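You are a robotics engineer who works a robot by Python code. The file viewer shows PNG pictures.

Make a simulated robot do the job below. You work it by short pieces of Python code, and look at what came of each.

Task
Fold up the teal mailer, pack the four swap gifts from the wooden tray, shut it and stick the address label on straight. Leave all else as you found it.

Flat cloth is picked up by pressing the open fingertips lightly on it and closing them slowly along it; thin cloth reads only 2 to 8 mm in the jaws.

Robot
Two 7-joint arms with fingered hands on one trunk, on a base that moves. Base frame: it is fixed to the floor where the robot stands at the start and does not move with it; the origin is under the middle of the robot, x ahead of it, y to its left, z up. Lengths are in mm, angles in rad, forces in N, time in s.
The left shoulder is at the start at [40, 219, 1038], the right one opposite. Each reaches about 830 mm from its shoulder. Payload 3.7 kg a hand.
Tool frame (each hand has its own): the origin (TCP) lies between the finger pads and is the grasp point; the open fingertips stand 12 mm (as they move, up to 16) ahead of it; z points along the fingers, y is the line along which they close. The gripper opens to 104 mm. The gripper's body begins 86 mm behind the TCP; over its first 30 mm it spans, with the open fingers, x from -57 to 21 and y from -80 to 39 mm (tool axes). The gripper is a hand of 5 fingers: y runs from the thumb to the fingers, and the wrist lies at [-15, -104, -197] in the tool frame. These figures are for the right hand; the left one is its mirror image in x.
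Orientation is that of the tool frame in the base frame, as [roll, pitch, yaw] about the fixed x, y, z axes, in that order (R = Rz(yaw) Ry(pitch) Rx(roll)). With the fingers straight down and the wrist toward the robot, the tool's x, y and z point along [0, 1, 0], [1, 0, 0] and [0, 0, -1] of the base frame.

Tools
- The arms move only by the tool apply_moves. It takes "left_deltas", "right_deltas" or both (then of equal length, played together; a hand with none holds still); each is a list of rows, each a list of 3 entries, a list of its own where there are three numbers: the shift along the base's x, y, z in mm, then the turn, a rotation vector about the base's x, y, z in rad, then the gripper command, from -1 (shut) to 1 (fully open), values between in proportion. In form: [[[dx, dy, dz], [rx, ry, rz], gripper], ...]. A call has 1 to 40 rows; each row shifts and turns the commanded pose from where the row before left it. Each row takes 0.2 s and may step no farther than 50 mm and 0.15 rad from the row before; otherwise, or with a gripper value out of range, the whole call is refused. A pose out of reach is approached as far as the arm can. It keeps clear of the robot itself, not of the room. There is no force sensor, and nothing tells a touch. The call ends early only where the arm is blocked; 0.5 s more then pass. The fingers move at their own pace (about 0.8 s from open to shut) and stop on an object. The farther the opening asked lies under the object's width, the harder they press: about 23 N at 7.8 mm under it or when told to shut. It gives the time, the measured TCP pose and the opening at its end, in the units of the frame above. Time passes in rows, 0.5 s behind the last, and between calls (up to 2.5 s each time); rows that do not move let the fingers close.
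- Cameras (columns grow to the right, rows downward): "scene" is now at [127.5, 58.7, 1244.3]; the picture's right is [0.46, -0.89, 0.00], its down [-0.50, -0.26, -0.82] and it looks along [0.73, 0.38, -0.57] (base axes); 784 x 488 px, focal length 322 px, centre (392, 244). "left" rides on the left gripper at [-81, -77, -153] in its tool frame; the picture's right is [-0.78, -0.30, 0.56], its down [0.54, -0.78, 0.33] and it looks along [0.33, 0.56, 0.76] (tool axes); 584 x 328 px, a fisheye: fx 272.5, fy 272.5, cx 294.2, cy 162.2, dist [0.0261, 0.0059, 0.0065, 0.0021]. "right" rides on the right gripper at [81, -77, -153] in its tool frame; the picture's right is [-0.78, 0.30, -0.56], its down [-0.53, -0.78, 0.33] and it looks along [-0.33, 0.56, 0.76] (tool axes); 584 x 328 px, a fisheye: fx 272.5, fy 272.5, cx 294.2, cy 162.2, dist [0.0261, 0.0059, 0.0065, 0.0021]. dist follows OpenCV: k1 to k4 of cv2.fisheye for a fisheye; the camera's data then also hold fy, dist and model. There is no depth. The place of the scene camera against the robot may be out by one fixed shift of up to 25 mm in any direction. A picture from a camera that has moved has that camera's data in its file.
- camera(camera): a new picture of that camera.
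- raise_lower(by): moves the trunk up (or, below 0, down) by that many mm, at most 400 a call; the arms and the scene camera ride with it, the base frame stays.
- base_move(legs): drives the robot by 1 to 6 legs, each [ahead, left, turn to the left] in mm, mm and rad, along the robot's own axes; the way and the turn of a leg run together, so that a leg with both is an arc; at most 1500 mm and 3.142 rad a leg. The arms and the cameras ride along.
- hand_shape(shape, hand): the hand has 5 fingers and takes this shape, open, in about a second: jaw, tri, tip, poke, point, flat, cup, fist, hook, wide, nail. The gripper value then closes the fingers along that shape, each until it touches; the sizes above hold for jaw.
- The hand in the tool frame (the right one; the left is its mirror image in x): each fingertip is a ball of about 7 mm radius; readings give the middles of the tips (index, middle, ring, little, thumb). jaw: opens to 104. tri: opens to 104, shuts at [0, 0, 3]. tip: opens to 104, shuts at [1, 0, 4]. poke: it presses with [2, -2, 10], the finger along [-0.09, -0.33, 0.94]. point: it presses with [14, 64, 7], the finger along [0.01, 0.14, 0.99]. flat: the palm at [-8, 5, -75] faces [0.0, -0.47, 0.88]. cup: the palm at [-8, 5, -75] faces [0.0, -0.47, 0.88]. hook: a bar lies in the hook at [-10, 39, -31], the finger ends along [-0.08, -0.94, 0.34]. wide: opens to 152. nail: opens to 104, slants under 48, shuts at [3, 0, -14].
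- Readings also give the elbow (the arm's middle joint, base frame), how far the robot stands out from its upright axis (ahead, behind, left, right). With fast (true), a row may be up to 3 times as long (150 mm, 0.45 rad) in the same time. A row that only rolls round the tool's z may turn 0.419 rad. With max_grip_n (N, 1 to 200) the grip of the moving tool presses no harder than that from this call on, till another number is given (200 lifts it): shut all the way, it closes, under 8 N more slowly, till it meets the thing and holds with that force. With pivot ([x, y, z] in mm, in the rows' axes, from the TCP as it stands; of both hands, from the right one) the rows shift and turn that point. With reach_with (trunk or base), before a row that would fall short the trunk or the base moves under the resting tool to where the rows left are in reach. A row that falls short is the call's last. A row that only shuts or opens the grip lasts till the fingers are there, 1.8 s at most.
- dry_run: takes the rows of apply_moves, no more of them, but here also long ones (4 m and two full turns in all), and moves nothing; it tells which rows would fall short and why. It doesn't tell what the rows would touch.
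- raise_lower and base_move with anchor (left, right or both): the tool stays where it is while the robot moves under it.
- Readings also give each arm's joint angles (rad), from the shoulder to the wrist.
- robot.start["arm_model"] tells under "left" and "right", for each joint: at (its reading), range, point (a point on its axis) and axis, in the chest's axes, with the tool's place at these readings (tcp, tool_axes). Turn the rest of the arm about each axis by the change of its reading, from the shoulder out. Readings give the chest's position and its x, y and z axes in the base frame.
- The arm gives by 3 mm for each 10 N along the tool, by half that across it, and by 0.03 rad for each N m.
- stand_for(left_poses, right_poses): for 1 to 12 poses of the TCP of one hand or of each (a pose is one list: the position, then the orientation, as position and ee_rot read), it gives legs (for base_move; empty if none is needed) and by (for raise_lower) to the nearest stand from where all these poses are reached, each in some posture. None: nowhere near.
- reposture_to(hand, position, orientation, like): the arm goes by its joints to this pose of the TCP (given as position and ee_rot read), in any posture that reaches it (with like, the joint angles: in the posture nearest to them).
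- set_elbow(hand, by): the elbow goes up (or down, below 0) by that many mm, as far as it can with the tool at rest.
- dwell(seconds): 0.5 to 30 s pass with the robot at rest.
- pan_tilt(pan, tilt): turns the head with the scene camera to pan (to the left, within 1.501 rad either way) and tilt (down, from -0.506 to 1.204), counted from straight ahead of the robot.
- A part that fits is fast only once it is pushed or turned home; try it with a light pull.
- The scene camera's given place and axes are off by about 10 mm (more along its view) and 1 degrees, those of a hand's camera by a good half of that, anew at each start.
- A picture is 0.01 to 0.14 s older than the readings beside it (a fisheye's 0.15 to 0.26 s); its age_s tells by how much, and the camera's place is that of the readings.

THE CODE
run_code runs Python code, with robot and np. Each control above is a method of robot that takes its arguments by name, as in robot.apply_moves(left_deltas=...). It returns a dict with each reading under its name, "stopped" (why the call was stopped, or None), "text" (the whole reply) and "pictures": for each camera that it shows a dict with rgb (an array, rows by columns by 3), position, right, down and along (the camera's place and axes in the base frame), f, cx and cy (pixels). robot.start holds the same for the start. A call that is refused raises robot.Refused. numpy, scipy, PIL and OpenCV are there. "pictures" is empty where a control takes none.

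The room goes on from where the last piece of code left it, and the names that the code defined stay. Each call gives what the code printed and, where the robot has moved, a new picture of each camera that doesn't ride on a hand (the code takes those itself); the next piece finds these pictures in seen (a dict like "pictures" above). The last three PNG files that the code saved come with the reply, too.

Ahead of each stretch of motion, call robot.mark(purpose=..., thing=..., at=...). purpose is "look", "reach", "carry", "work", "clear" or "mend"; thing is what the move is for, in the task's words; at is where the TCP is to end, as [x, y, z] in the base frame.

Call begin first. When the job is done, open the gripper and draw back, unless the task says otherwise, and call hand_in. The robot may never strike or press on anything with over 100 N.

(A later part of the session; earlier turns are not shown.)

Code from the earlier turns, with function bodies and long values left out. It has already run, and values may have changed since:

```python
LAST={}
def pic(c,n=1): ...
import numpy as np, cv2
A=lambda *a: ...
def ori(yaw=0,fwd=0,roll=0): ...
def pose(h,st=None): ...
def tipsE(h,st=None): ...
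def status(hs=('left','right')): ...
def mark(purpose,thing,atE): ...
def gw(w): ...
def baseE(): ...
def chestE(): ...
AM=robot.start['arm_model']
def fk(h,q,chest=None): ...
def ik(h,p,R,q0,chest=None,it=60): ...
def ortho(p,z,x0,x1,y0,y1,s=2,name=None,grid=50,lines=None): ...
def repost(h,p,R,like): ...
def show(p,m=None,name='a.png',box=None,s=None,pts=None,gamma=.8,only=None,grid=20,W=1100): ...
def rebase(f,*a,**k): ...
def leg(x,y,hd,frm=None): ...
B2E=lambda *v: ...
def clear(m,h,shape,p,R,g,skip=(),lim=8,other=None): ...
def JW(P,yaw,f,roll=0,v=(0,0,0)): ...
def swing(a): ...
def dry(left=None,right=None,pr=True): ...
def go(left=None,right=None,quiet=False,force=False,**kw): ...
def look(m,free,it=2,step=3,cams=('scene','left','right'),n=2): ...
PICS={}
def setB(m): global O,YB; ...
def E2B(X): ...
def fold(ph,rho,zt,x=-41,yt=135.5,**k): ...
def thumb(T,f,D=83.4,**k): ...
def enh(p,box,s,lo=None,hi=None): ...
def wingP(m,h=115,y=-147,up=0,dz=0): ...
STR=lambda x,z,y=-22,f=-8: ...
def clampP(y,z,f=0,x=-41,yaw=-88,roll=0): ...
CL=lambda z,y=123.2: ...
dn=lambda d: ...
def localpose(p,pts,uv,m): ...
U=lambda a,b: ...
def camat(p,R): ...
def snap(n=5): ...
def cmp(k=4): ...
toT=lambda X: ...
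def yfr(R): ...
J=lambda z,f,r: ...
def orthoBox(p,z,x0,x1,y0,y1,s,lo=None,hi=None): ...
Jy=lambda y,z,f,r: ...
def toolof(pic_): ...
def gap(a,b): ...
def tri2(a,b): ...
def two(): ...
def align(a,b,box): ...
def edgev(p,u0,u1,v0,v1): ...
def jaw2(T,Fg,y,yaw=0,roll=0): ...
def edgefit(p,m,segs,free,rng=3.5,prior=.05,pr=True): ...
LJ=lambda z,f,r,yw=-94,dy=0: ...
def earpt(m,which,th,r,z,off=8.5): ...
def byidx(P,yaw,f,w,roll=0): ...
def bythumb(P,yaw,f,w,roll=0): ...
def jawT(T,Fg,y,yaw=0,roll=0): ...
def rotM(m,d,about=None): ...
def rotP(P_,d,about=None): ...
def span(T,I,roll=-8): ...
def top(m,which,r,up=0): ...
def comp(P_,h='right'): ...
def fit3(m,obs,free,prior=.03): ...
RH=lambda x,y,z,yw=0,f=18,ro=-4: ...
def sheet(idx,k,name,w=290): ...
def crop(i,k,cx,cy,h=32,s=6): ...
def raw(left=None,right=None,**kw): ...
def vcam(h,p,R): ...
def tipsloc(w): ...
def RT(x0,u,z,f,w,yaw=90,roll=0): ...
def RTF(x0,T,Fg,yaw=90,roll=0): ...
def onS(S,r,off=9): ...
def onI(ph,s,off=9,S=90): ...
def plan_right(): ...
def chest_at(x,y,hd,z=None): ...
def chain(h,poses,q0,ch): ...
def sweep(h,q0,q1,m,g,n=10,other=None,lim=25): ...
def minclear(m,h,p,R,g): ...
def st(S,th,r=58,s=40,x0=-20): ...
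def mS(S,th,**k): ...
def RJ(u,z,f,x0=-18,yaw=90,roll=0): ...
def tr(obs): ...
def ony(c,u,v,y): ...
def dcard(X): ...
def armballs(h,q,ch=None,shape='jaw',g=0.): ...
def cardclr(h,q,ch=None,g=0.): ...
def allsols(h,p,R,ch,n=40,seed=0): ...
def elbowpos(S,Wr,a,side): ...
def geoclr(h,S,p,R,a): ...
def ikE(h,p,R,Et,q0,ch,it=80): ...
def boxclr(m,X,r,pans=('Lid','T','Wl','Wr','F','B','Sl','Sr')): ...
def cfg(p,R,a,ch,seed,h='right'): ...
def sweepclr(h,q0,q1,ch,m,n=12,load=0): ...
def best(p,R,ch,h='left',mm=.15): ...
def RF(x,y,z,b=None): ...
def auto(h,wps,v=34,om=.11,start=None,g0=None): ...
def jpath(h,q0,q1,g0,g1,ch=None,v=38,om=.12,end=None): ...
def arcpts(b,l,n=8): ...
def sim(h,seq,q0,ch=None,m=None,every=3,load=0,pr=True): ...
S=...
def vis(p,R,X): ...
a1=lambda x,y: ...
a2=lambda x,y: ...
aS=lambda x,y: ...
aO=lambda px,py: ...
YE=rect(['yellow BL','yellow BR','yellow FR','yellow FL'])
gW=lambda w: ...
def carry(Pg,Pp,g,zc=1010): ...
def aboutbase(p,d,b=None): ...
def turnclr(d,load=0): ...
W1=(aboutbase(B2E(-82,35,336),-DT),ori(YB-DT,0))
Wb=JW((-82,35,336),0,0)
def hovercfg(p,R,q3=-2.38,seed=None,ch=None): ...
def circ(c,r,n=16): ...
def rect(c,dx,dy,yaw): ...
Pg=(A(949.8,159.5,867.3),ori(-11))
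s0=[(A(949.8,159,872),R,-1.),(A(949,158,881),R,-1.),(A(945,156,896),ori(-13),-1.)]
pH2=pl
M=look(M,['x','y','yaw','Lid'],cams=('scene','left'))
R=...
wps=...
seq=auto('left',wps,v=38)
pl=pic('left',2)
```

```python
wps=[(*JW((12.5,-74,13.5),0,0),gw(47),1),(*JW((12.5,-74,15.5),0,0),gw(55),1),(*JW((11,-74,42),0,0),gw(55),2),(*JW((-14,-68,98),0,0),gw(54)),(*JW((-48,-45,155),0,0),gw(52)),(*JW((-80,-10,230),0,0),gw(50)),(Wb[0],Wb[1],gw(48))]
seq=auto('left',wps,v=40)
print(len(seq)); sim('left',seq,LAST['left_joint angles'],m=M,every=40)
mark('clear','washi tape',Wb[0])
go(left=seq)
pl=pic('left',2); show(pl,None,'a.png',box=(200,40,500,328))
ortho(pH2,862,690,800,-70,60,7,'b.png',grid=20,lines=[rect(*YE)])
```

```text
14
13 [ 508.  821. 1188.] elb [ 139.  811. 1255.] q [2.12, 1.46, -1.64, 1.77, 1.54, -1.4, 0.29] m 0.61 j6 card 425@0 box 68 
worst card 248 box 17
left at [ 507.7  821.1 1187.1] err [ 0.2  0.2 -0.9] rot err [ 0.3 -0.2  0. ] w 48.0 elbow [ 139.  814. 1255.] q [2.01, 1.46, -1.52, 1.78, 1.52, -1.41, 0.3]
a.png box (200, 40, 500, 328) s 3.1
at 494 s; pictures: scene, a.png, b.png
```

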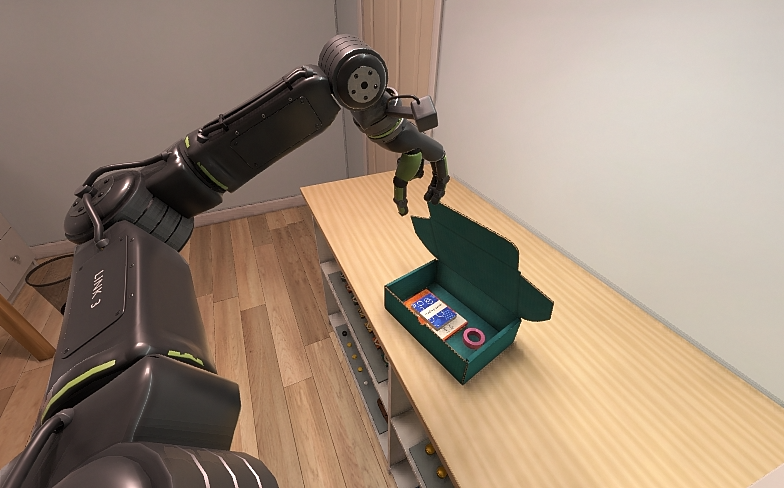

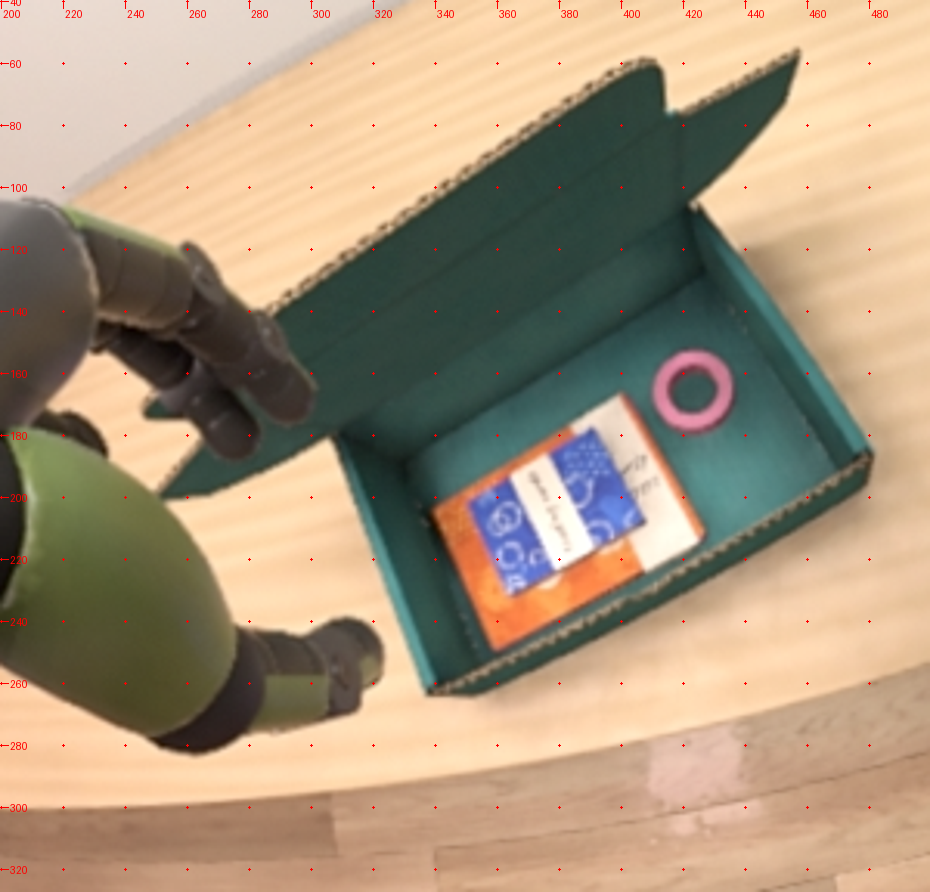

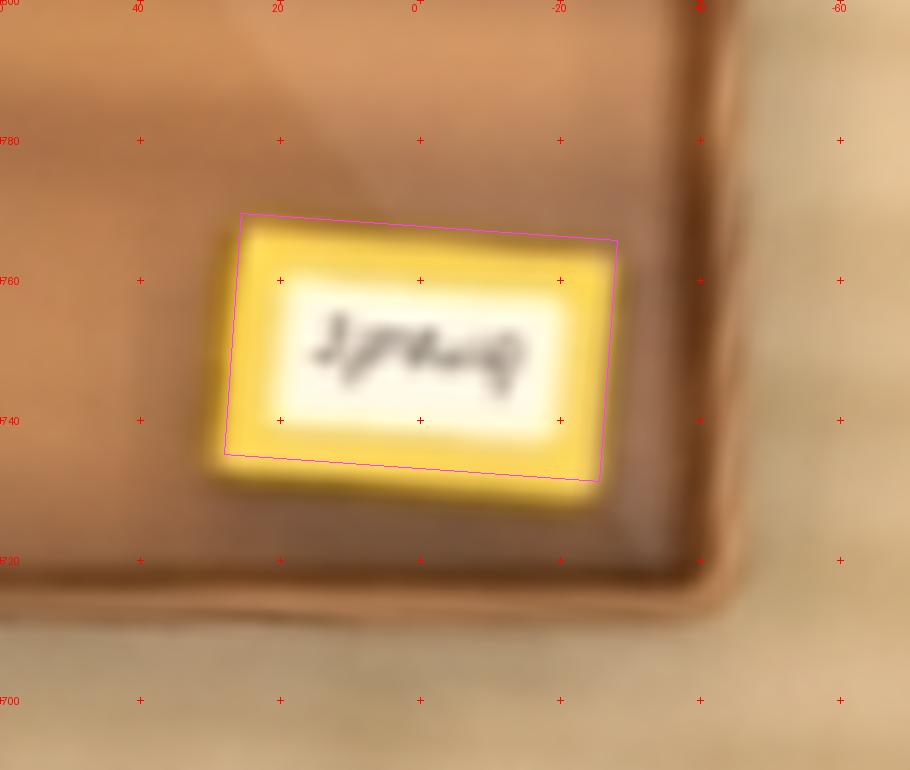

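```python
for bs in [(193,275,-60),(193,240,-60),(193,200,-60),(193,275,-70)]:
  ch=chest_at(*bs)
  for yaw,roll in [(-94,0),(-94,8),(-94,-8),(-184,0)]:
    p=A(749,0.5,867); R=ori(yaw,0,roll)
    try:
        q=hovercfg(p+A(0,0,45),R,seed=[1.7,1.3,-2.15,1.6,1.0,-0.8,0.0],ch=ch)
        q2,e=ik('left',p,R,q,ch)
        P=fk('left',q2,ch)[2]
        print(bs,yaw,roll,np.round(q2,2).tolist(),'e%.3f'%e,'elb',P[3].round(0),'wr',P[5].round(0),cardclr('left',q,ch),cardclr('left',q2,ch))
    except Exception as ex: print(bs,yaw,roll,ex)
```

```text
(193, 275, -60) -94 0 [1.87, 1.1, -2.34, 1.6, 1.97, -0.44, -0.39] e0.000 elb [ 721.  357. 1204.] wr [ 771.  104. 1064.] 13.251862101904912 24.653725402152347
(193, 275, -60) -94 8 [1.92, 1.1, -2.4, 1.71, 1.51, -0.39, -0.0] e0.000 elb [ 720.  359. 1211.] wr [ 744.  106. 1064.] 2.3917787509503974 25.746933779191814
(193, 275, -60) -94 -8 [1.79, 1.09, -2.27, 1.48, 2.3, -0.55, -0.65] e0.000 elb [ 722.  352. 1194.] wr [ 798.  102. 1060.] 27.002837398769834 17.173817452770848
(193, 275, -60) -184 0 [1.6, 0.58, -2.32, 0.65, 2.7, -1.61, -2.33] e0.000 elb [ 683.  196. 1166.] wr [ 852.  -22. 1064.] 20.120345962869422 -4.928693735285968
(193, 240, -60) -94 0 [1.91, 1.22, -2.36, 1.69, 1.9, -0.47, -0.39] e0.000 elb [ 719.  359. 1198.] wr [ 771.  104. 1064.] 13.251204525707841 20.86205799834792
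(193, 240, -60) -94 8 [1.84, 1.26, -2.26, 1.79, 1.44, -0.48, -0.05] e0.000 elb [ 718.  370. 1189.] wr [ 744.  106. 1064.] 2.3898737647639976 14.166416070101164
(193, 240, -60) -94 -8 [1.81, 1.21, -2.26, 1.57, 2.22, -0.57, -0.63] e0.000 elb [ 720.  353. 1190.] wr [ 798.  102. 1060.] 23.84725462076301 14.238169058399052
(193, 240, -60) -184 0 [1.67, 0.72, -2.31, 0.87, 2.62, -1.53, -2.3] e0.000 elb [ 702.  201. 1182.] wr [ 852.  -22. 1064.] 29.6383755704326 8.979286615711644
(193, 200, -60) -94 0 'NoneType' object is not subscriptable
(193, 200, -60) -94 8 'NoneType' object is not subscriptable
(193, 200, -60) -94 -8 [1.87, 1.34, -2.3, 1.65, 2.16, -0.6, -0.65] e0.000 elb [ 713.  353. 1185.] wr [ 798.  102. 1060.] 17.015611080030354 12.072124666600217
(193, 200, -60) -184 0 [1.72, 0.87, -2.3, 1.06, 2.54, -1.49, -2.27] e0.000 elb [ 715.  205. 1190.] wr [ 852.  -22. 1064.] 31.460297382967155 15.536857704321022
(193, 275, -70) -94 0 'NoneType' object is not subscriptable
(193, 275, -70) -94 8 'NoneType' object is not subscriptable
(193, 275, -70) -94 -8 'NoneType' object is not subscriptable
(193, 275, -70) -184 0 [1.7, 0.93, -2.3, 0.95, 2.58, -1.5, -2.26] e0.000 elb [ 715.  209. 1184.] wr [ 852.  -22. 1064.] 25.711438302818834 10.090380043677897
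at 494 s; pictures: none, as the robot has not moved
```

```python
import time; t0=time.time()
lo,hi=np.array(AM['left']['range']).T
res=[]
p=A(749,0.5,867)
for by in (275,320,360,400,440):
  for hd in (-70,-60,-50,-40):
    ch=chest_at(193,by,hd)
    for roll in (-8,):
      R=ori(-94,0,roll); best=None
      for Et in [A(720,360,1260),A(730,400,1230),A(750,430,1180),A(760,450,1120)]:
        o=ikE('left',p,R,Et,A([1.8,1.1,-2.27,1.48,2.3,-0.55,-0.65]),ch)
        q=o[0] if isinstance(o,tuple) else o
        q,e=ik('left',p,R,q,ch)
        if e>.01: continue
        mg=np.minimum(q-lo,hi-q).min()
        c=cardclr('left',q,ch)
        if mg>.12 and (best is None or c>best[0]): best=(c,mg,q)
      if best: print(by,hd,roll,'clr %.0f mg %.2f'%best[:2],np.round(best[2],2).tolist(),fk('left',best[2],ch)[2][3].round(0))
print(time.time()-t0)
```

```text
275 -70 -8 clr -7 mg 0.70 [1.51, 1.45, -1.86, 1.61, 1.99, -0.65, -0.49] [ 727.  368. 1162.]
275 -60 -8 clr 23 mg 0.22 [1.84, 1.07, -2.34, 1.48, 2.36, -0.53, -0.69] [ 721.  347. 1201.]
275 -50 -8 clr 20 mg 0.34 [1.72, 0.79, -2.23, 1.3, 2.47, -0.59, -0.76] [ 703.  345. 1194.]
275 -40 -8 clr 8 mg 0.28 [1.65, 0.49, -2.17, 1.06, 2.58, -0.68, -0.86] [ 674.  338. 1182.]
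320 -70 -8 clr -8 mg 0.68 [1.53, 1.31, -1.88, 1.5, 2.02, -0.65, -0.46] [ 732.  369. 1161.]
320 -60 -8 clr 21 mg 0.27 [1.77, 0.94, -2.29, 1.34, 2.44, -0.54, -0.7] [ 718.  348. 1198.]
320 -50 -8 clr 14 mg 0.31 [1.68, 0.64, -2.22, 1.13, 2.55, -0.62, -0.79] [ 695.  345. 1188.]
320 -40 -8 clr -9 mg 0.20 [1.6, 0.33, -2.17, 0.84, 2.66, -0.75, -0.89] [ 658.  335. 1169.]
360 -70 -8 clr 22 mg 0.17 [1.86, 1.1, -2.4, 1.38, 2.42, -0.51, -0.66] [ 728.  349. 1202.]
360 -60 -8 clr 19 mg 0.30 [1.72, 0.81, -2.27, 1.19, 2.53, -0.57, -0.73] [ 710.  348. 1193.]
360 -50 -8 clr 6 mg 0.22 [1.64, 0.51, -2.21, 0.94, 2.64, -0.67, -0.82] [ 680.  343. 1178.]
360 -40 -8 clr -34 mg 0.13 [1.53, 0.15, -2.18, 0.53, 2.73, -0.87, -0.93] [ 630.  326. 1146.]
400 -70 -8 clr 20 mg 0.22 [1.78, 0.98, -2.34, 1.23, 2.51, -0.54, -0.7] [ 719.  349. 1197.]
400 -60 -8 clr 11 mg 0.24 [1.67, 0.68, -2.26, 1.01, 2.62, -0.62, -0.77] [ 696.  347. 1185.]
400 -50 -8 clr -17 mg 0.14 [1.57, 0.35, -2.21, 0.67, 2.73, -0.77, -0.87] [ 656.  338. 1160.]
440 -70 -8 clr 16 mg 0.25 [1.71, 0.85, -2.31, 1.05, 2.61, -0.59, -0.74] [ 705.  348. 1189.]
440 -60 -8 clr -2 mg 0.14 [1.61, 0.52, -2.25, 0.76, 2.72, -0.71, -0.82] [ 673.  344. 1169.]
9.921645879745483
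at 494 s; pictures: none, as the robot has not moved
```

```python
print(baseE(),chestE()[0])
p=A(749,0.5,867)
for bs in [(180,40,15),(180,60,25),(180,100,30),(185,140,35)]:
  ch=chest_at(*bs)
  for yaw,roll in [(86,0),(86,8)]:
    R=ori(yaw,0,roll)
    S=allsols('right',p,R,ch,n=25)
    out=[]
    lo,hi=np.array(AM['right']['range']).T
    for q in S:
        q=A(q if np.ndim(q)==1 and len(q)==7 else q[-1]); mg=np.minimum(q-lo,hi-q).min()
        out.append((round(cardclr('right',q,ch)),round(mg,2),np.round(q,2).tolist(),fk('right',q,ch)[2][3].round(0).tolist()))
    out.sort(key=lambda o:-min(o[0],45)-40*min(o[1],.5))
    print(bs,yaw,roll); [print('   ',o) for o in out[:3]]
```

```text
[196.5 280.5  15.2] [ 194.   277.4 1228.4]
Traceback (most recent call last):
  File "code309", line 11, in <module>
    q=A(q if np.ndim(q)==1 and len(q)==7 else q[-1]); mg=np.minimum(q-lo,hi-q).min()
             ~~~~~~~^^^
ValueError: setting an array element with a sequence. The requested array has an inhomogeneous shape after 1 dimensions. The detected shape was (4,) + inhomogeneous part.
at 494 s; pictures: none, as the robot has not moved
```

```python
print(S[0])
def getq(s): return [A(x) for x in s if np.ndim(x)==1 and len(x)==7][0]
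for bs in [(180,40,15),(180,60,25),(180,100,30),(185,140,35)]:
  ch=chest_at(*bs)
  for yaw,roll in [(86,0),(86,8)]:
    R=ori(yaw,0,roll)
    S=allsols('right',p,R,ch,n=25)
    out=[]
    for s in S:
        q=getq(s); mg=np.minimum(q-lo,hi-q).min()
        out.append((round(cardclr('right',q,ch)),round(mg,2),np.round(q,2).tolist(),fk('right',q,ch)[2][3].round(0).tolist()))
    out.sort(key=lambda o:-min(o[0],45)-40*min(o[1],.5))
    print(bs,yaw,roll); [print('   ',o) for o in out[:3]]
```

```text
(np.float64(29.387401083084093), np.float64(0.020000000000000018), array([ 1.9,  0.6, -2.5,  1.4, -0.2,  0.6,  1.7]), array([ 574.2, -252.1, 1240.6]))
(180, 40, 15) 86 0
    (29, np.float64(0.99), [1.3, 0.82, -1.49, 1.4, 1.87, -0.94, -0.83], [551.0, -310.0, 1110.0])
    (29, np.float64(0.66), [0.85, 0.64, -0.69, 1.4, 1.39, -1.35, -0.81], [525.0, -276.0, 1008.0])
    (29, np.float64(0.4), [0.71, 0.41, -0.29, 1.4, -2.05, 1.61, 2.25], [508.0, -222.0, 960.0])
(180, 40, 15) 86 8
    (43, np.float64(0.57), [0.91, 0.59, -0.7, 1.24, 1.47, -1.44, -0.83], [537.0, -259.0, 1015.0])
    (43, np.float64(0.29), [0.77, 0.35, -0.24, 1.24, 1.09, -1.71, -0.91], [521.0, -200.0, 969.0])
    (37, np.float64(0.19), [0.76, 0.23, -0.06, 1.24, -2.23, 1.82, 2.16], [515.0, -169.0, 959.0])
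(180, 60, 25) 86 0
    (29, np.float64(0.93), [1.04, 1.13, -1.19, 1.58, 1.8, -0.97, -0.8], [553.0, -313.0, 1099.0])
    (29, np.float64(0.5), [0.51, 0.74, -0.2, 1.58, 1.29, -1.51, -0.81], [520.0, -252.0, 972.0])
    (29, np.float64(0.68), [0.58, 0.89, -0.43, 1.58, 1.45, -1.33, -0.78], [530.0, -283.0, 1008.0])
(180, 60, 25) 86 8
    (43, np.float64(0.6), [0.67, 0.87, -0.5, 1.44, 1.55, -1.41, -0.79], [544.0, -270.0, 1015.0])
    (43, np.float64(0.39), [0.58, 0.69, -0.2, 1.44, 1.33, -1.61, -0.82], [533.0, -233.0, 974.0])
    (43, np.float64(0.02), [1.93, 0.91, -2.55, 1.44, -0.35, 0.72, 1.83], [593.0, -256.0, 1226.0])
(180, 100, 30) 86 0
    (29, np.float64(0.87), [0.78, 1.35, -0.98, 1.65, 1.9, -0.95, -0.91], [540.0, -296.0, 1117.0])
    (29, np.float64(0.7), [0.28, 1.06, -0.16, 1.65, 1.56, -1.3, -0.85], [519.0, -272.0, 1023.0])
    (29, np.float64(0.58), [0.26, 0.94, -0.03, 1.65, 1.45, -1.43, -0.86], [514.0, -254.0, 995.0])
(180, 100, 30) 86 8
    (43, np.float64(0.84), [0.92, 1.29, -1.1, 1.51, 2.02, -1.07, -0.95], [554.0, -281.0, 1114.0])
    (43, np.float64(0.53), [0.38, 0.97, -0.16, 1.51, 1.57, -1.47, -0.85], [532.0, -248.0, 1009.0])
    (43, np.float64(0.53), [0.38, 0.97, -0.15, 1.51, 1.57, -1.48, -0.85], [531.0, -247.0, 1008.0])
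(185, 140, 35) 86 0
    (29, np.float64(0.55), [-0.6, 1.45, 0.37, 1.69, -1.14, 0.94, 2.09], [526.0, -272.0, 1133.0])
    (29, np.float64(0.6), [-0.55, 1.43, 0.33, 1.69, 1.98, -0.96, -1.04], [524.0, -272.0, 1127.0])
    (29, np.float64(0.46), [-0.57, 2.1, -0.34, 1.69, 0.17, 0.58, 1.17], [587.0, -181.0, 1291.0])
(185, 140, 35) 86 8
    (43, np.float64(0.66), [0.39, 1.53, -0.7, 1.56, 2.2, -1.01, -1.11], [548.0, -257.0, 1150.0])
    (43, np.float64(0.85), [-0.09, 1.39, -0.07, 1.56, 2.01, -1.14, -1.02], [538.0, -259.0, 1109.0])
    (43, np.float64(0.45), [-0.69, 2.12, -0.25, 1.56, 0.15, 0.76, 1.29], [600.0, -169.0, 1280.0])
at 494 s; pictures: none, as the robot has not moved
```

```python
qr=A(LAST['right_joint angles']); ql=A(LAST['left_joint angles'])
Ph=(A(752,-2,925),ori(86,0,6))
for bs in [(180,100,30),(180,60,25),(180,60,15),(175,40,20)]:
    ch=chest_at(*bs); l=leg(*bs); print(bs,np.round(l,2),np.round(arcpts(baseE(),l),0)[:,0])
    print('  parked',cardclr('right',qr,ch),cardclr('left',ql,ch),fk('right',qr,ch)[0].round(0))
    for Et in (A(545,-300,1150),A(530,-310,1200)):
        o=ikE('right',*Ph,Et,A([0.92,1.29,-1.1,1.51,2.02,-1.07,-0.95]),ch); q=o[0] if isinstance(o,tuple) else o
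        q,e=ik('right',*Ph,q,ch)
        print('  ',np.round(q,2).tolist(),'%.3f'%e,fk('right',q,ch)[2][3].round(0),round(cardclr('right',q,ch)),sweepclr('right',qr,q,ch,M))
```

```text
(180, 100, 30) [ -84.8 -160.7    0.3] [192. 188. 185. 182. 181. 180. 180. 180.]
  parked 34.14580711586967 419.81234275866456 [ 696.   13. 1178.]
   [1.27, 1.37, -1.37, 1.58, 2.07, -1.1, -0.89] 0.000 [ 551. -290. 1149.] 14 ([3, 598, 63], 'tilt 65', [[816.0, -22.0, 1120.0], [857.0, -44.0, 1025.0], [824.0, -33.0, 948.0]])
   [1.96, 1.33, -2.22, 1.58, 2.28, -0.96, -1.0] 0.001 [ 557. -284. 1194.] 14 ([1, 598, 54], 'tilt 65', [[813.0, -25.0, 1104.0], [844.0, -30.0, 995.0], [809.0, -13.0, 924.0]])
(180, 60, 25) [ -91.4 -201.6    0.2] [192. 189. 186. 184. 182. 181. 180. 180.]
  parked 44.99591285322647 348.4860460493319 [ 686.  -72. 1178.]
   [1.42, 1.14, -1.52, 1.51, 2.04, -1.06, -0.81] 0.000 [ 566. -308. 1148.] 14 ([14, 598, 63], 'tilt 65', [[806.0, -98.0, 1116.0], [850.0, -92.0, 1018.0], [821.0, -51.0, 943.0]])
   [1.79, 1.11, -2.04, 1.51, 2.28, -0.92, -0.93] 0.000 [ 571. -300. 1195.] 14 ([14, 598, 54], 'tilt 65', [[803.0, -97.0, 1104.0], [839.0, -78.0, 996.0], [808.0, -35.0, 926.0]])
(180, 60, 15) [ -73.4 -208.6   -0. ] [194. 192. 190. 188. 186. 184. 182. 180.]
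  parked 110.46885626686203 259.8582079581805 [ 656. -158. 1178.]
   [1.48, 0.84, -1.59, 1.33, 2.09, -1.09, -0.87] 0.000 [ 555. -294. 1149.] 14 ([14, 598, 58], 'tilt 65', [[784.0, -191.0, 1107.0], [838.0, -162.0, 1003.0], [817.0, -85.0, 931.0]])
   [1.7, 0.81, -1.95, 1.33, 2.34, -0.96, -0.99] 0.001 [ 559. -287. 1192.] 14 ([14, 598, 48], 'tilt 65', [[782.0, -188.0, 1096.0], [829.0, -147.0, 983.0], [805.0, -70.0, 917.0]])
(175, 40, 20) [ -93.3 -222.8    0.1] [193. 189. 186. 183. 181. 178. 177. 175.]
  parked 90.10328450213734 290.00386675078954 [ 668. -136. 1178.]
   [1.47, 0.94, -1.57, 1.39, 2.06, -1.06, -0.82] 0.000 [ 566. -307. 1148.] 14 ([14, 598, 60], 'tilt 65', [[794.0, -161.0, 1111.0], [844.0, -137.0, 1010.0], [820.0, -72.0, 936.0]])
   [1.73, 0.9, -1.99, 1.39, 2.32, -0.92, -0.94] 0.000 [ 570. -299. 1195.] 14 ([14, 598, 51], 'tilt 65', [[791.0, -159.0, 1100.0], [834.0, -122.0, 989.0], [806.0, -56.0, 921.0]])
at 494 s; pictures: none, as the robot has not moved
```

```python
print(chest_at(196.5,280.5,15.2)[0],chestE()[0],fk('right',qr)[0],pose('right')[0])
lo,hi=np.array(AM['left']['range']).T
p=A(749,0.5,867)
for by,hd in [(275,-60),(275,-55),(250,-55),(320,-65)]:
    ch=chest_at(193,by,hd,1227.5)
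    for roll in (-6,-10):
      R=ori(-94,0,roll)
      for Et in [A(720,360,1280),A(730,380,1235),A(750,400,1200)]:
        o=ikE('left',p,R,Et,A([1.8,1.1,-2.27,1.48,2.3,-0.55,-0.65]),ch)
        q=o[0] if isinstance(o,tuple) else o
        q,e=ik('left',p,R,q,ch)
        mg=np.minimum(q-lo,hi-q).min(); c=cardclr('left',q,ch)
        print(by,hd,roll,'e %.3f clr %.0f mg %.2f'%(e,c,mg),np.round(q,2).tolist(),fk('left',q,ch)[2][3].round(0))
```

```text
[ 198.   284.5 1170.5] [ 194.   277.4 1228.4] [ 667.9   54.7 1236.7] [ 668.1   56.8 1237.4]
275 -60 -6 e 0.000 clr 47 mg 0.12 [1.75, 0.99, -2.45, 1.42, 2.62, -0.37, -0.94] [ 721.  319. 1246.]
275 -60 -6 e 0.001 clr 46 mg 0.46 [1.54, 1.08, -2.1, 1.42, 2.21, -0.47, -0.67] [ 722.  343. 1214.]
275 -60 -6 e 0.001 clr 24 mg 0.79 [1.33, 1.11, -1.78, 1.42, 1.98, -0.57, -0.55] [ 720.  358. 1187.]
275 -60 -10 e 0.000 clr 54 mg 0.10 [1.72, 0.97, -2.43, 1.35, 2.76, -0.46, -1.04] [ 721.  315. 1241.]
275 -60 -10 e 0.000 clr 44 mg 0.48 [1.53, 1.06, -2.09, 1.35, 2.37, -0.54, -0.79] [ 722.  338. 1211.]
275 -60 -10 e 0.000 clr 22 mg 0.73 [1.32, 1.1, -1.77, 1.35, 2.13, -0.62, -0.66] [ 720.  352. 1184.]
275 -55 -6 e 0.000 clr 47 mg 0.16 [1.7, 0.84, -2.41, 1.34, 2.69, -0.4, -0.98] [ 711.  319. 1243.]
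275 -55 -6 e 0.000 clr 44 mg 0.46 [1.54, 0.93, -2.1, 1.34, 2.28, -0.49, -0.72] [ 714.  342. 1212.]
275 -55 -6 e 0.000 clr 21 mg 0.73 [1.38, 0.97, -1.83, 1.34, 2.04, -0.58, -0.6] [ 712.  356. 1186.]
275 -55 -10 e 0.000 clr 54 mg 0.05 [1.68, 0.83, -2.4, 1.27, 2.81, -0.49, -1.06] [ 711.  314. 1237.]
275 -55 -10 e 0.000 clr 41 mg 0.43 [1.52, 0.91, -2.1, 1.27, 2.43, -0.56, -0.82] [ 713.  336. 1208.]
275 -55 -10 e 0.000 clr 19 mg 0.68 [1.37, 0.95, -1.83, 1.27, 2.19, -0.64, -0.7] [ 712.  350. 1183.]
250 -55 -6 e 0.000 clr 47 mg 0.15 [1.72, 0.92, -2.42, 1.41, 2.63, -0.39, -0.97] [ 714.  318. 1244.]
250 -55 -6 e 0.001 clr 45 mg 0.47 [1.54, 1.0, -2.1, 1.41, 2.24, -0.49, -0.71] [ 715.  342. 1213.]
250 -55 -6 e 0.001 clr 22 mg 0.75 [1.36, 1.04, -1.82, 1.41, 2.02, -0.58, -0.6] [ 713.  356. 1187.]
250 -55 -10 e 0.000 clr 54 mg 0.10 [1.7, 0.91, -2.4, 1.34, 2.76, -0.48, -1.06] [ 714.  314. 1239.]
250 -55 -10 e 0.000 clr 42 mg 0.47 [1.53, 0.99, -2.09, 1.34, 2.39, -0.55, -0.82] [ 715.  336. 1210.]
250 -55 -10 e 0.000 clr 20 mg 0.70 [1.35, 1.02, -1.81, 1.34, 2.16, -0.64, -0.7] [ 712.  350. 1184.]
320 -65 -6 e 0.000 clr 47 mg 0.09 [1.75, 0.99, -2.47, 1.37, 2.67, -0.36, -0.94] [ 723.  320. 1246.]
320 -65 -6 e 0.001 clr 46 mg 0.46 [1.54, 1.08, -2.11, 1.37, 2.23, -0.46, -0.64] [ 727.  345. 1214.]
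320 -65 -6 e 0.001 clr 25 mg 0.81 [1.32, 1.12, -1.76, 1.37, 1.98, -0.56, -0.52] [ 725.  360. 1186.]
320 -65 -10 e 0.000 clr 54 mg 0.05 [1.72, 0.98, -2.45, 1.3, 2.81, -0.45, -1.03] [ 723.  316. 1241.]
320 -65 -10 e 0.000 clr 43 mg 0.46 [1.52, 1.07, -2.1, 1.3, 2.4, -0.53, -0.77] [ 726.  340. 1210.]
320 -65 -10 e 0.000 clr 22 mg 0.72 [1.31, 1.1, -1.76, 1.3, 2.14, -0.61, -0.63] [ 725.  355. 1183.]
at 494 s; pictures: none, as the robot has not moved
```

```python
Ph=(A(790,3,920),ori(-94,0,-6))
print(turnclr(-75))
mark('reach','brads box',Ph[0])
l=leg(195,277,-60); print(l)
rebase(robot.base_move,legs=[l])
status(['left'])
ch=chestE(); ql=A(LAST['left_joint angles'])
for q3 in (-2.38,-2.3):
    qh=hovercfg(*Ph,q3=q3,seed=[1.75,1.05,-2.35,1.42,2.4,-0.45,-0.8]); print(np.round(qh,2).tolist(), fk('left',qh)[2][3].round(0),cardclr('left',qh))
    print(sweepclr('left',ql,qh,ch,M))
```

```text
[ 97.  40.  87. 150.]
[-0.017810773107426986, -4.0725470779985065, -1.3131975511965976]
None [193.7 273.2 -60.3] 1228.1
left at [ 798.8  108.1 1187.3] err [0. 0. 0.] rot err [0. 0. 0.] w 48.0 elbow [ 701.  462. 1256.] q [2.01, 1.46, -1.52, 1.78, 1.52, -1.41, 0.3]
[1.8, 1.06, -2.34, 1.32, 2.51, -0.59, -0.89] [ 718.  336. 1254.] 55.48181828531328
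([42, 211, 58], 'tilt 12', [[770.0, 59.0, 1120.0], [755.0, 26.0, 1054.0], [760.0, 6.0, 987.0]])
[1.74, 1.09, -2.23, 1.32, 2.41, -0.62, -0.82] [ 719.  342. 1244.] 55.480697574264056
([45, 211, 58], 'tilt 11', [[776.0, 61.0, 1122.0], [764.0, 28.0, 1056.0], [767.0, 8.0, 989.0]])
at 498 s; pictures: scene
```

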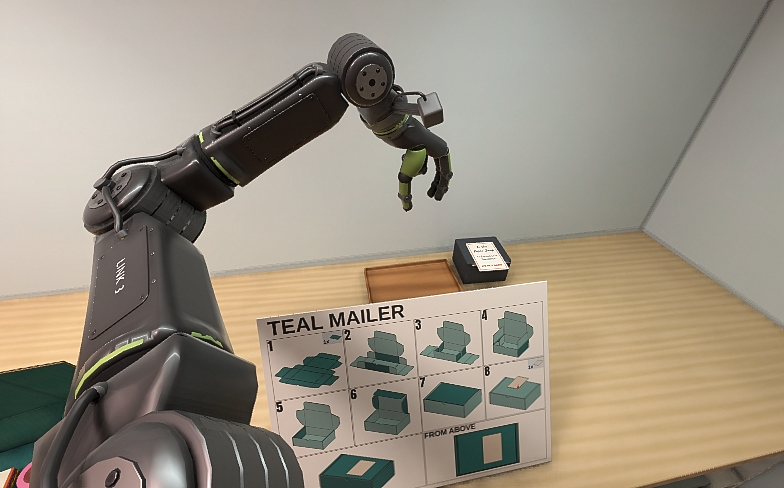

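```python
Ph=(A(792,3,915),ori(-94,0,-6))
qh=hovercfg(*Ph,q3=-2.36,seed=qh); print(sweepclr('left',ql,qh,ch,M))
mark('reach','brads box',Ph[0])
repost('left',*Ph,qh)
pl=pic('left',3); show(pl,None,'a.png',pts=np.vstack([tipsE('left'),A(749,0.5,862)]),box=(220,60,480,300))
ortho(pl,866,690,800,-70,60,7,'b.png',grid=20,lines=[rect((748.5,0.5),35,55,-4)])
```

```text
([44, 211, 53], 'tilt 12', [[771.0, 59.0, 1119.0], [756.0, 26.0, 1052.0], [762.0, 6.0, 984.0]])
None
left at [792.1   3.7 914. ] err [ 0.1  0.7 -1. ] rot err [ 0.1  0.1 -0.1] w 47.8 elbow [ 721.  345. 1236.] q [1.7, 1.09, -2.19, 1.3, 2.39, -0.63, -0.82]
a.png box (220, 60, 480, 300) s 3.7
at 500 s; pictures: scene, a.png, b.png
```

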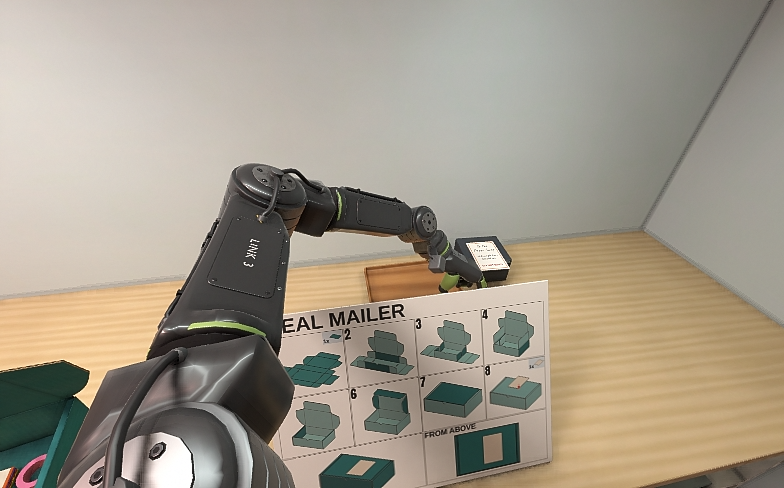

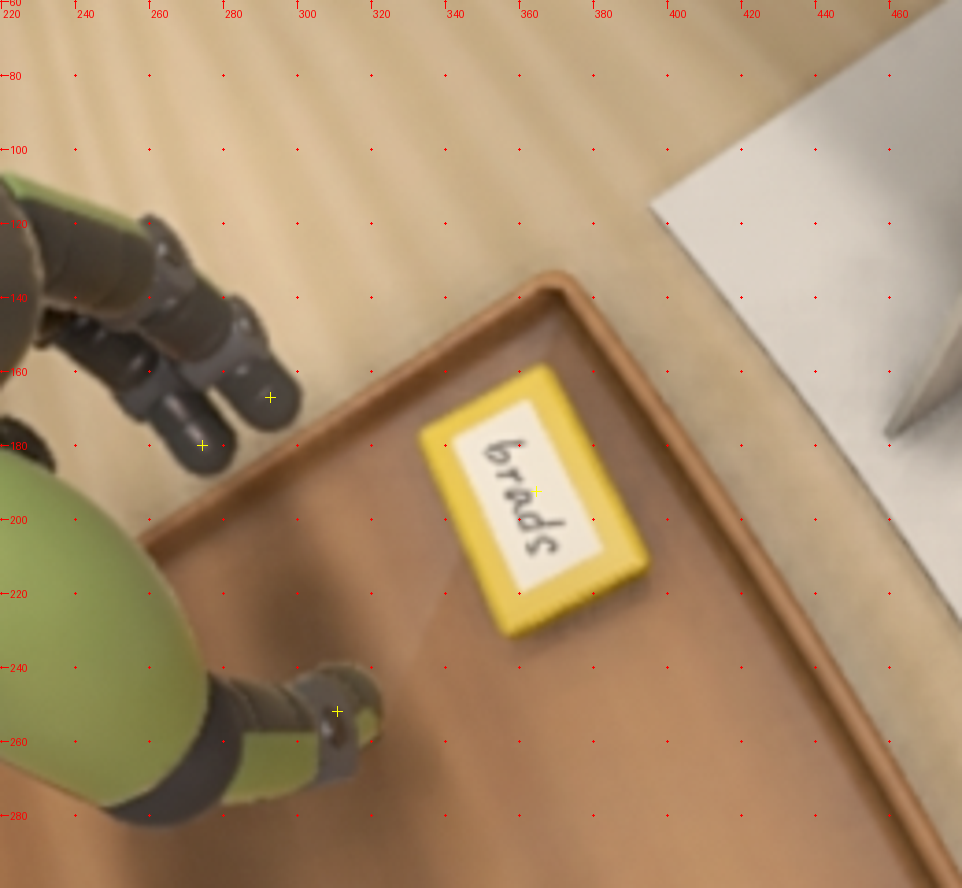

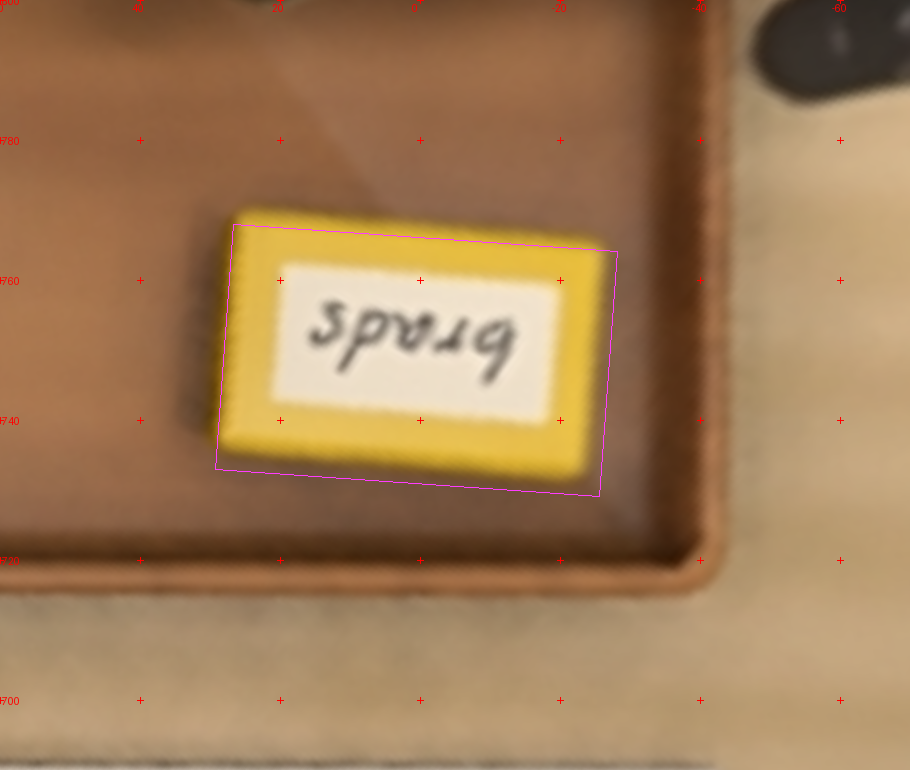

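```python
Rg=ori(-92,0,-4)
seq=auto('left',[(A(765,6.5,893),Rg,gw(64),2),(A(752.5,7,879),Rg,gw(64),2)])
sim('left',seq,LAST['left_joint angles'],every=1)
mark('reach','brads box',A(752,7,867))
go(left=seq)
print(tipsE('left').round(1),cardclr('left',A(LAST['left_joint angles'])))
pl=pic('left',3); show(pl,None,'a.png',pts=tipsE('left'),box=(230,110,380,300))
T=tipsE('left')
ortho(pl,866,700,800,-70,60,7,'b.png',grid=20,lines=[circ(T[i],7) for i in (0,1,4)])
```

```text
0 [776.   5. 903.] elb [ 719.  347. 1239.] q [1.72, 1.1, -2.24, 1.4, 2.32, -0.53, -0.74] m 0.32 j3 card 48@98 box 999 
1 [765.   6. 893.] elb [ 719.  348. 1241.] q [1.74, 1.1, -2.3, 1.46, 2.25, -0.45, -0.66] m 0.27 j3 card 41@98 box 999 
2 [757.   7. 885.] elb [ 719.  347. 1240.] q [1.73, 1.1, -2.31, 1.48, 2.24, -0.41, -0.64] m 0.26 j3 card 38@98 box 999 
3 [753.   7. 879.] elb [ 719.  345. 1238.] q [1.72, 1.09, -2.32, 1.49, 2.23, -0.39, -0.63] m 0.25 j3 card 37@98 box 999 
worst card 37 box 999
left at [753.1   7.2 878.2] err [ 0.6  0.2 -0.8] rot err [ 0.  -0.1  0.2] w 62.5 elbow [ 720.  356. 1224.] q [1.62, 1.12, -2.17, 1.5, 2.07, -0.44, -0.52]
[[742.4 -31.  875.1]
 [760.7 -32.8 873.3]
 [782.5  13.1 931.2]
 [793.6  13.  937.8]
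 [754.5  47.1 874.9]] 35.4141290670221
a.png box (230, 110, 380, 300) s 4.6
at 502 s; pictures: scene, a.png, b.png
```

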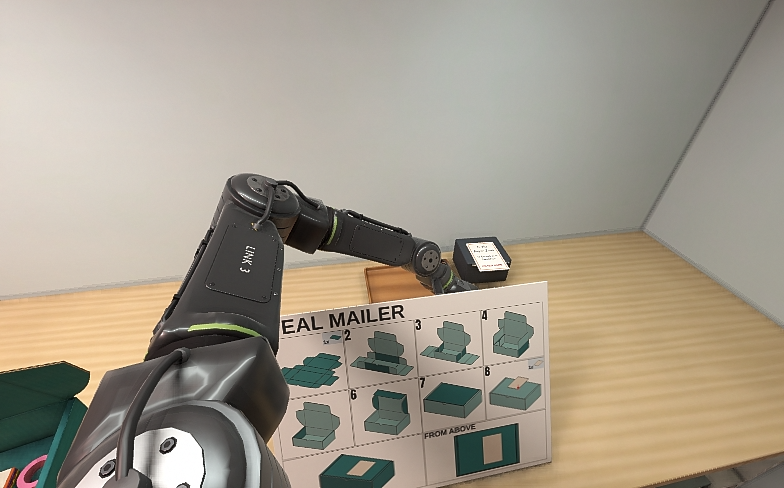

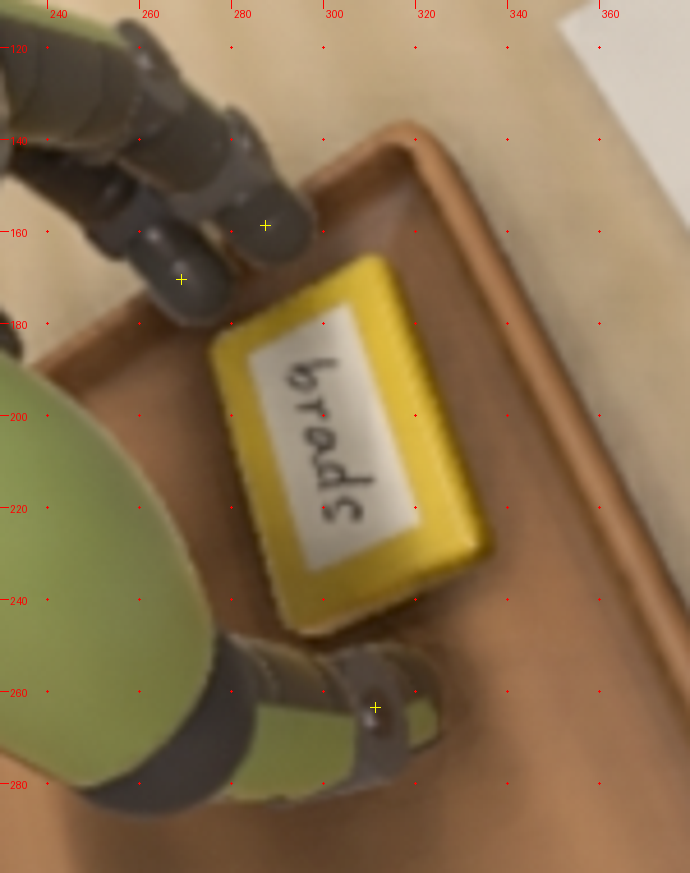

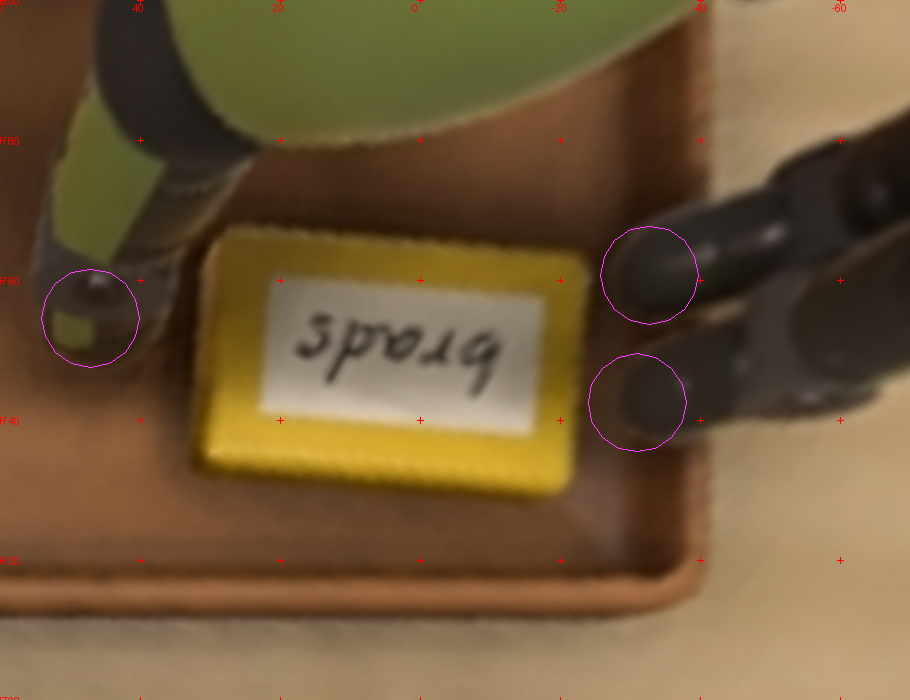

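```python
x0,y0=751.8,6.4
seq=[(A(x0,y0,875),Rg,gw(64)),(A(x0,y0,871.5),Rg,gw(64)),(A(x0,y0,870),Rg,gw(63)),(A(x0,y0+.3,868.5),Rg,gw(59)),(A(x0,y0+.5,867),Rg,gw(55)),(A(x0,y0+.5,866.3),Rg,gw(53))]
mark('reach','brads box',seq[-1][0])
go(left=seq,max_grip_n=12)
print(tipsE('left').round(1),cardclr('left',A(LAST['left_joint angles'])))
pl=pic('left',3); show(pl,None,'a.png',pts=tipsE('left'),box=(230,110,380,300))
```

```text
left at [751.7   6.6 867.9] err [-0.1 -0.3  1.6] rot err [-0.2 -0.   0.1] w 53.8 elbow [ 719.  350. 1220.] q [1.58, 1.11, -2.15, 1.48, 2.09, -0.41, -0.55]
[[740.8 -26.  864.8]
 [760.2 -27.2 863.6]
 [781.1  12.7 920.9]
 [792.3  12.7 927.4]
 [752.2  42.2 864.7]] 40.27260841814109
a.png box (230, 110, 380, 300) s 4.6
at 503 s; pictures: scene, a.png
```

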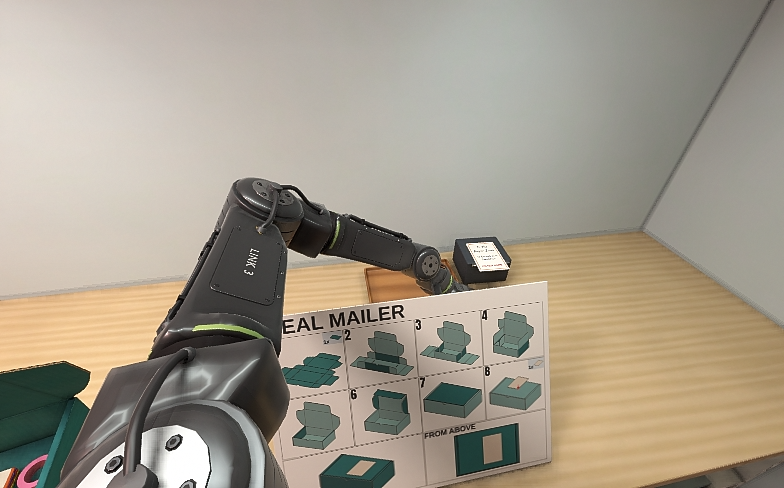

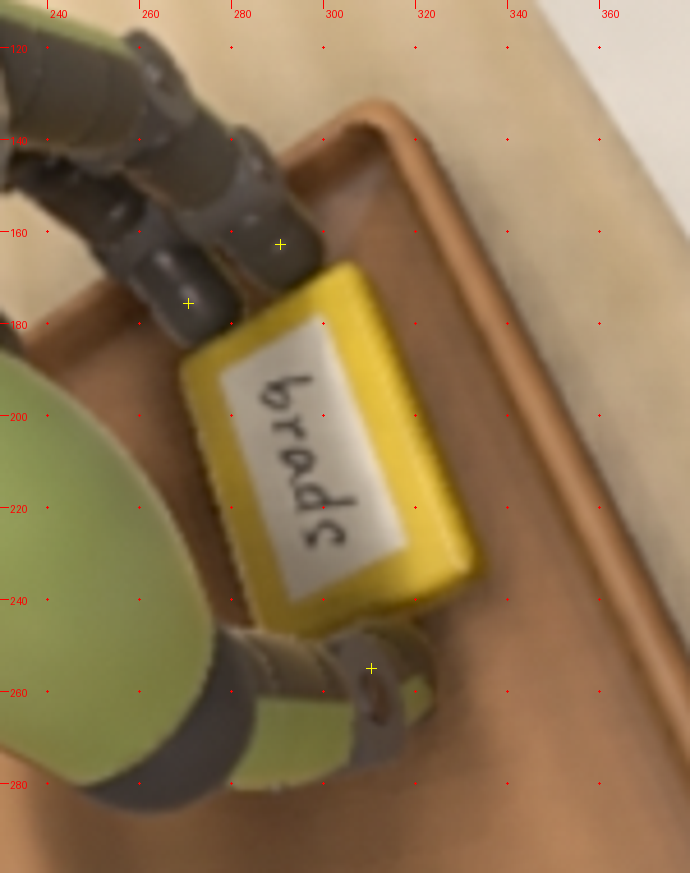

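```python
p1=A(x0,y0+.5,865.3); Rg2=ori(-92,0,-2.5)
go(left=[(p1,Rg2,gw(50)),(p1,Rg2,-1.),(p1,Rg2,-1.)],max_grip_n=10)
print(tipsE('left').round(1))
pl=pic('left',2); show(pl,None,'a.png',pts=tipsE('left'),box=(230,110,380,300))
mark('carry','brads box',W1[0])
go(left=[(A(x0,7,869),Rg2,-1.),(A(x0+1,7.5,875),Rg2,-1.),(A(x0+5,9,884),ori(-92,0,-3),-1.),(A(x0+14,12,897),ori(-91,0,-4),-1.)])
print(LAST['left_fingertips'])
pl=pic('left',2); show(pl,None,'b.png',pts=tipsE('left'),box=(230,110,380,300))
```

```text
left at [751.8   6.7 867.4] err [ 0.  -0.2  2.1] rot err [-0.2 -0.1  0.2] w 49.5 elbow [ 721.  350. 1222.] q [1.61, 1.11, -2.18, 1.5, 2.04, -0.38, -0.5]
[[742.6 -24.7 863.6]
 [757.9 -25.6 863.6]
 [778.   12.7 927.3]
 [790.   13.9 933.5]
 [752.9  38.9 864.2]]
a.png box (230, 110, 380, 300) s 4.6
left at [766.2  12.  897. ] err [0.4 0.  0. ] rot err [ 0.1 -0.  -0.2] w 49.5 elbow [ 721.  363. 1231.] q [1.65, 1.16, -2.13, 1.49, 2.07, -0.5, -0.52]
[[-8.0, 31.7, 4.3], [7.3, 32.1, 3.6], [24.6, -4.0, -66.2], [37.2, -5.4, -70.9], [0.2, -32.2, 3.1]]
b.png box (230, 110, 380, 300) s 4.6
at 506 s; pictures: scene, a.png, b.png
```

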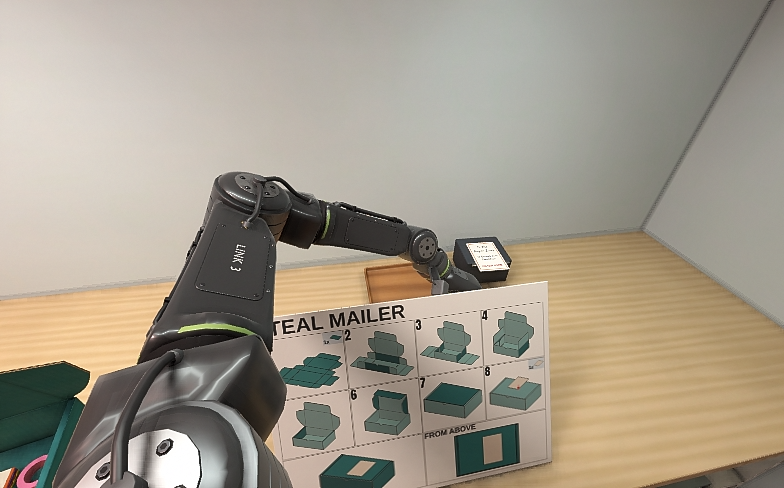

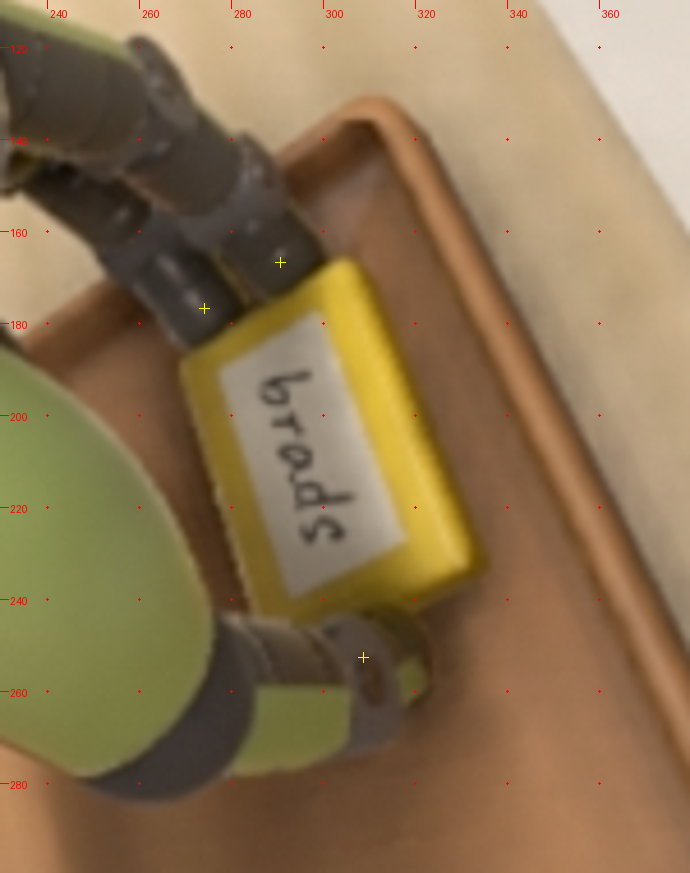

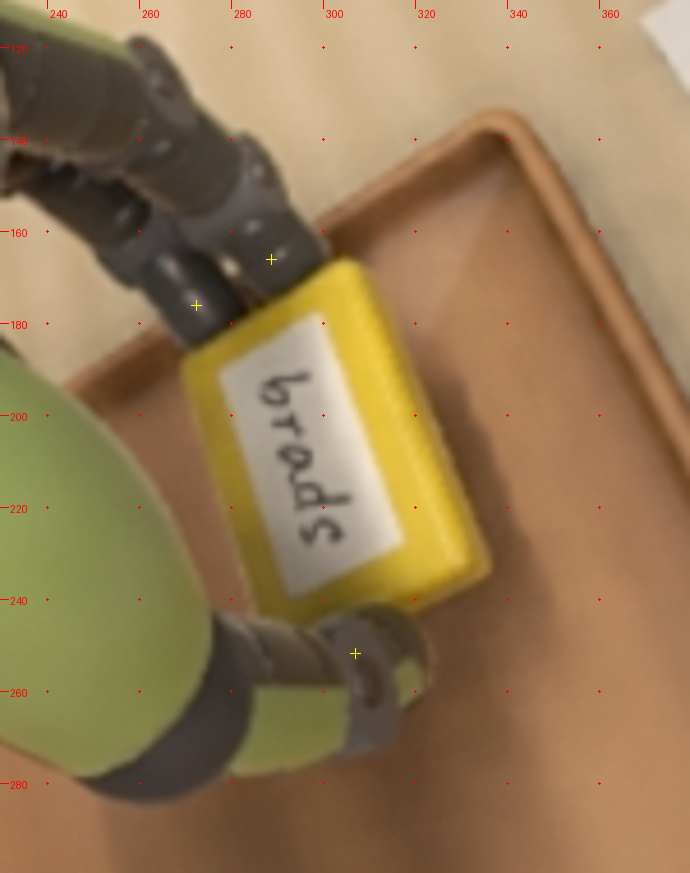

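```python
seq=auto('left',[(A(800,28,940),ori(-86,0,-4),-1),(A(825,72,1035),ori(-74,0,-3),-1),(A(820,110,1125),ori(-65,0,-1),-1),(W1[0],W1[1],-1)],v=36)
print(len(seq)); sim('left',seq,LAST['left_joint angles'],every=2)
go(left=seq)
print(LAST['left_fingertips'],turnclr(74))
```

```text
10
1 [800.  28. 940.] elb [ 717.  387. 1241.] q [1.76, 1.23, -2.13, 1.47, 2.04, -0.6, -0.47] m 0.43 j3 card 45@98 box 999 
3 [ 821.   57. 1002.] elb [ 708.  428. 1253.] q [1.98, 1.35, -2.17, 1.56, 1.85, -0.75, -0.22] m 0.40 j3 card 68@98 box 999 
5 [ 824.   85. 1065.] elb [ 697.  461. 1249.] q [2.17, 1.46, -2.12, 1.67, 1.68, -0.96, -0.0] m 0.44 j3 card 90@6 box 999 
7 [ 820.  110. 1125.] elb [ 691.  477. 1245.] q [2.31, 1.52, -2.04, 1.74, 1.58, -1.19, 0.15] m 0.53 j3 card 94@6 box 999 
9 [ 802.  130. 1188.] elb [ 690.  479. 1251.] q [2.43, 1.52, -1.94, 1.8, 1.56, -1.41, 0.27] m 0.54 j1 card 98@6 box 999 
worst card 42 box 999
left at [ 803.7  129.3 1188.3] err [ 1.8 -0.8  0.3] rot err [-0.1 -0.3 -0.2] w 0.7 elbow [ 689.  476. 1251.] q [2.25, 1.51, -1.75, 1.79, 1.55, -1.42, 0.27]
[[-8.7, 7.2, 4.7], [8.9, 6.3, 4.2], [25.0, -7.9, -55.0], [35.3, -8.1, -62.9], [-0.4, -10.3, 3.4]] [ 97.  40.  88. 153.]
at 509 s; pictures: scene
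```

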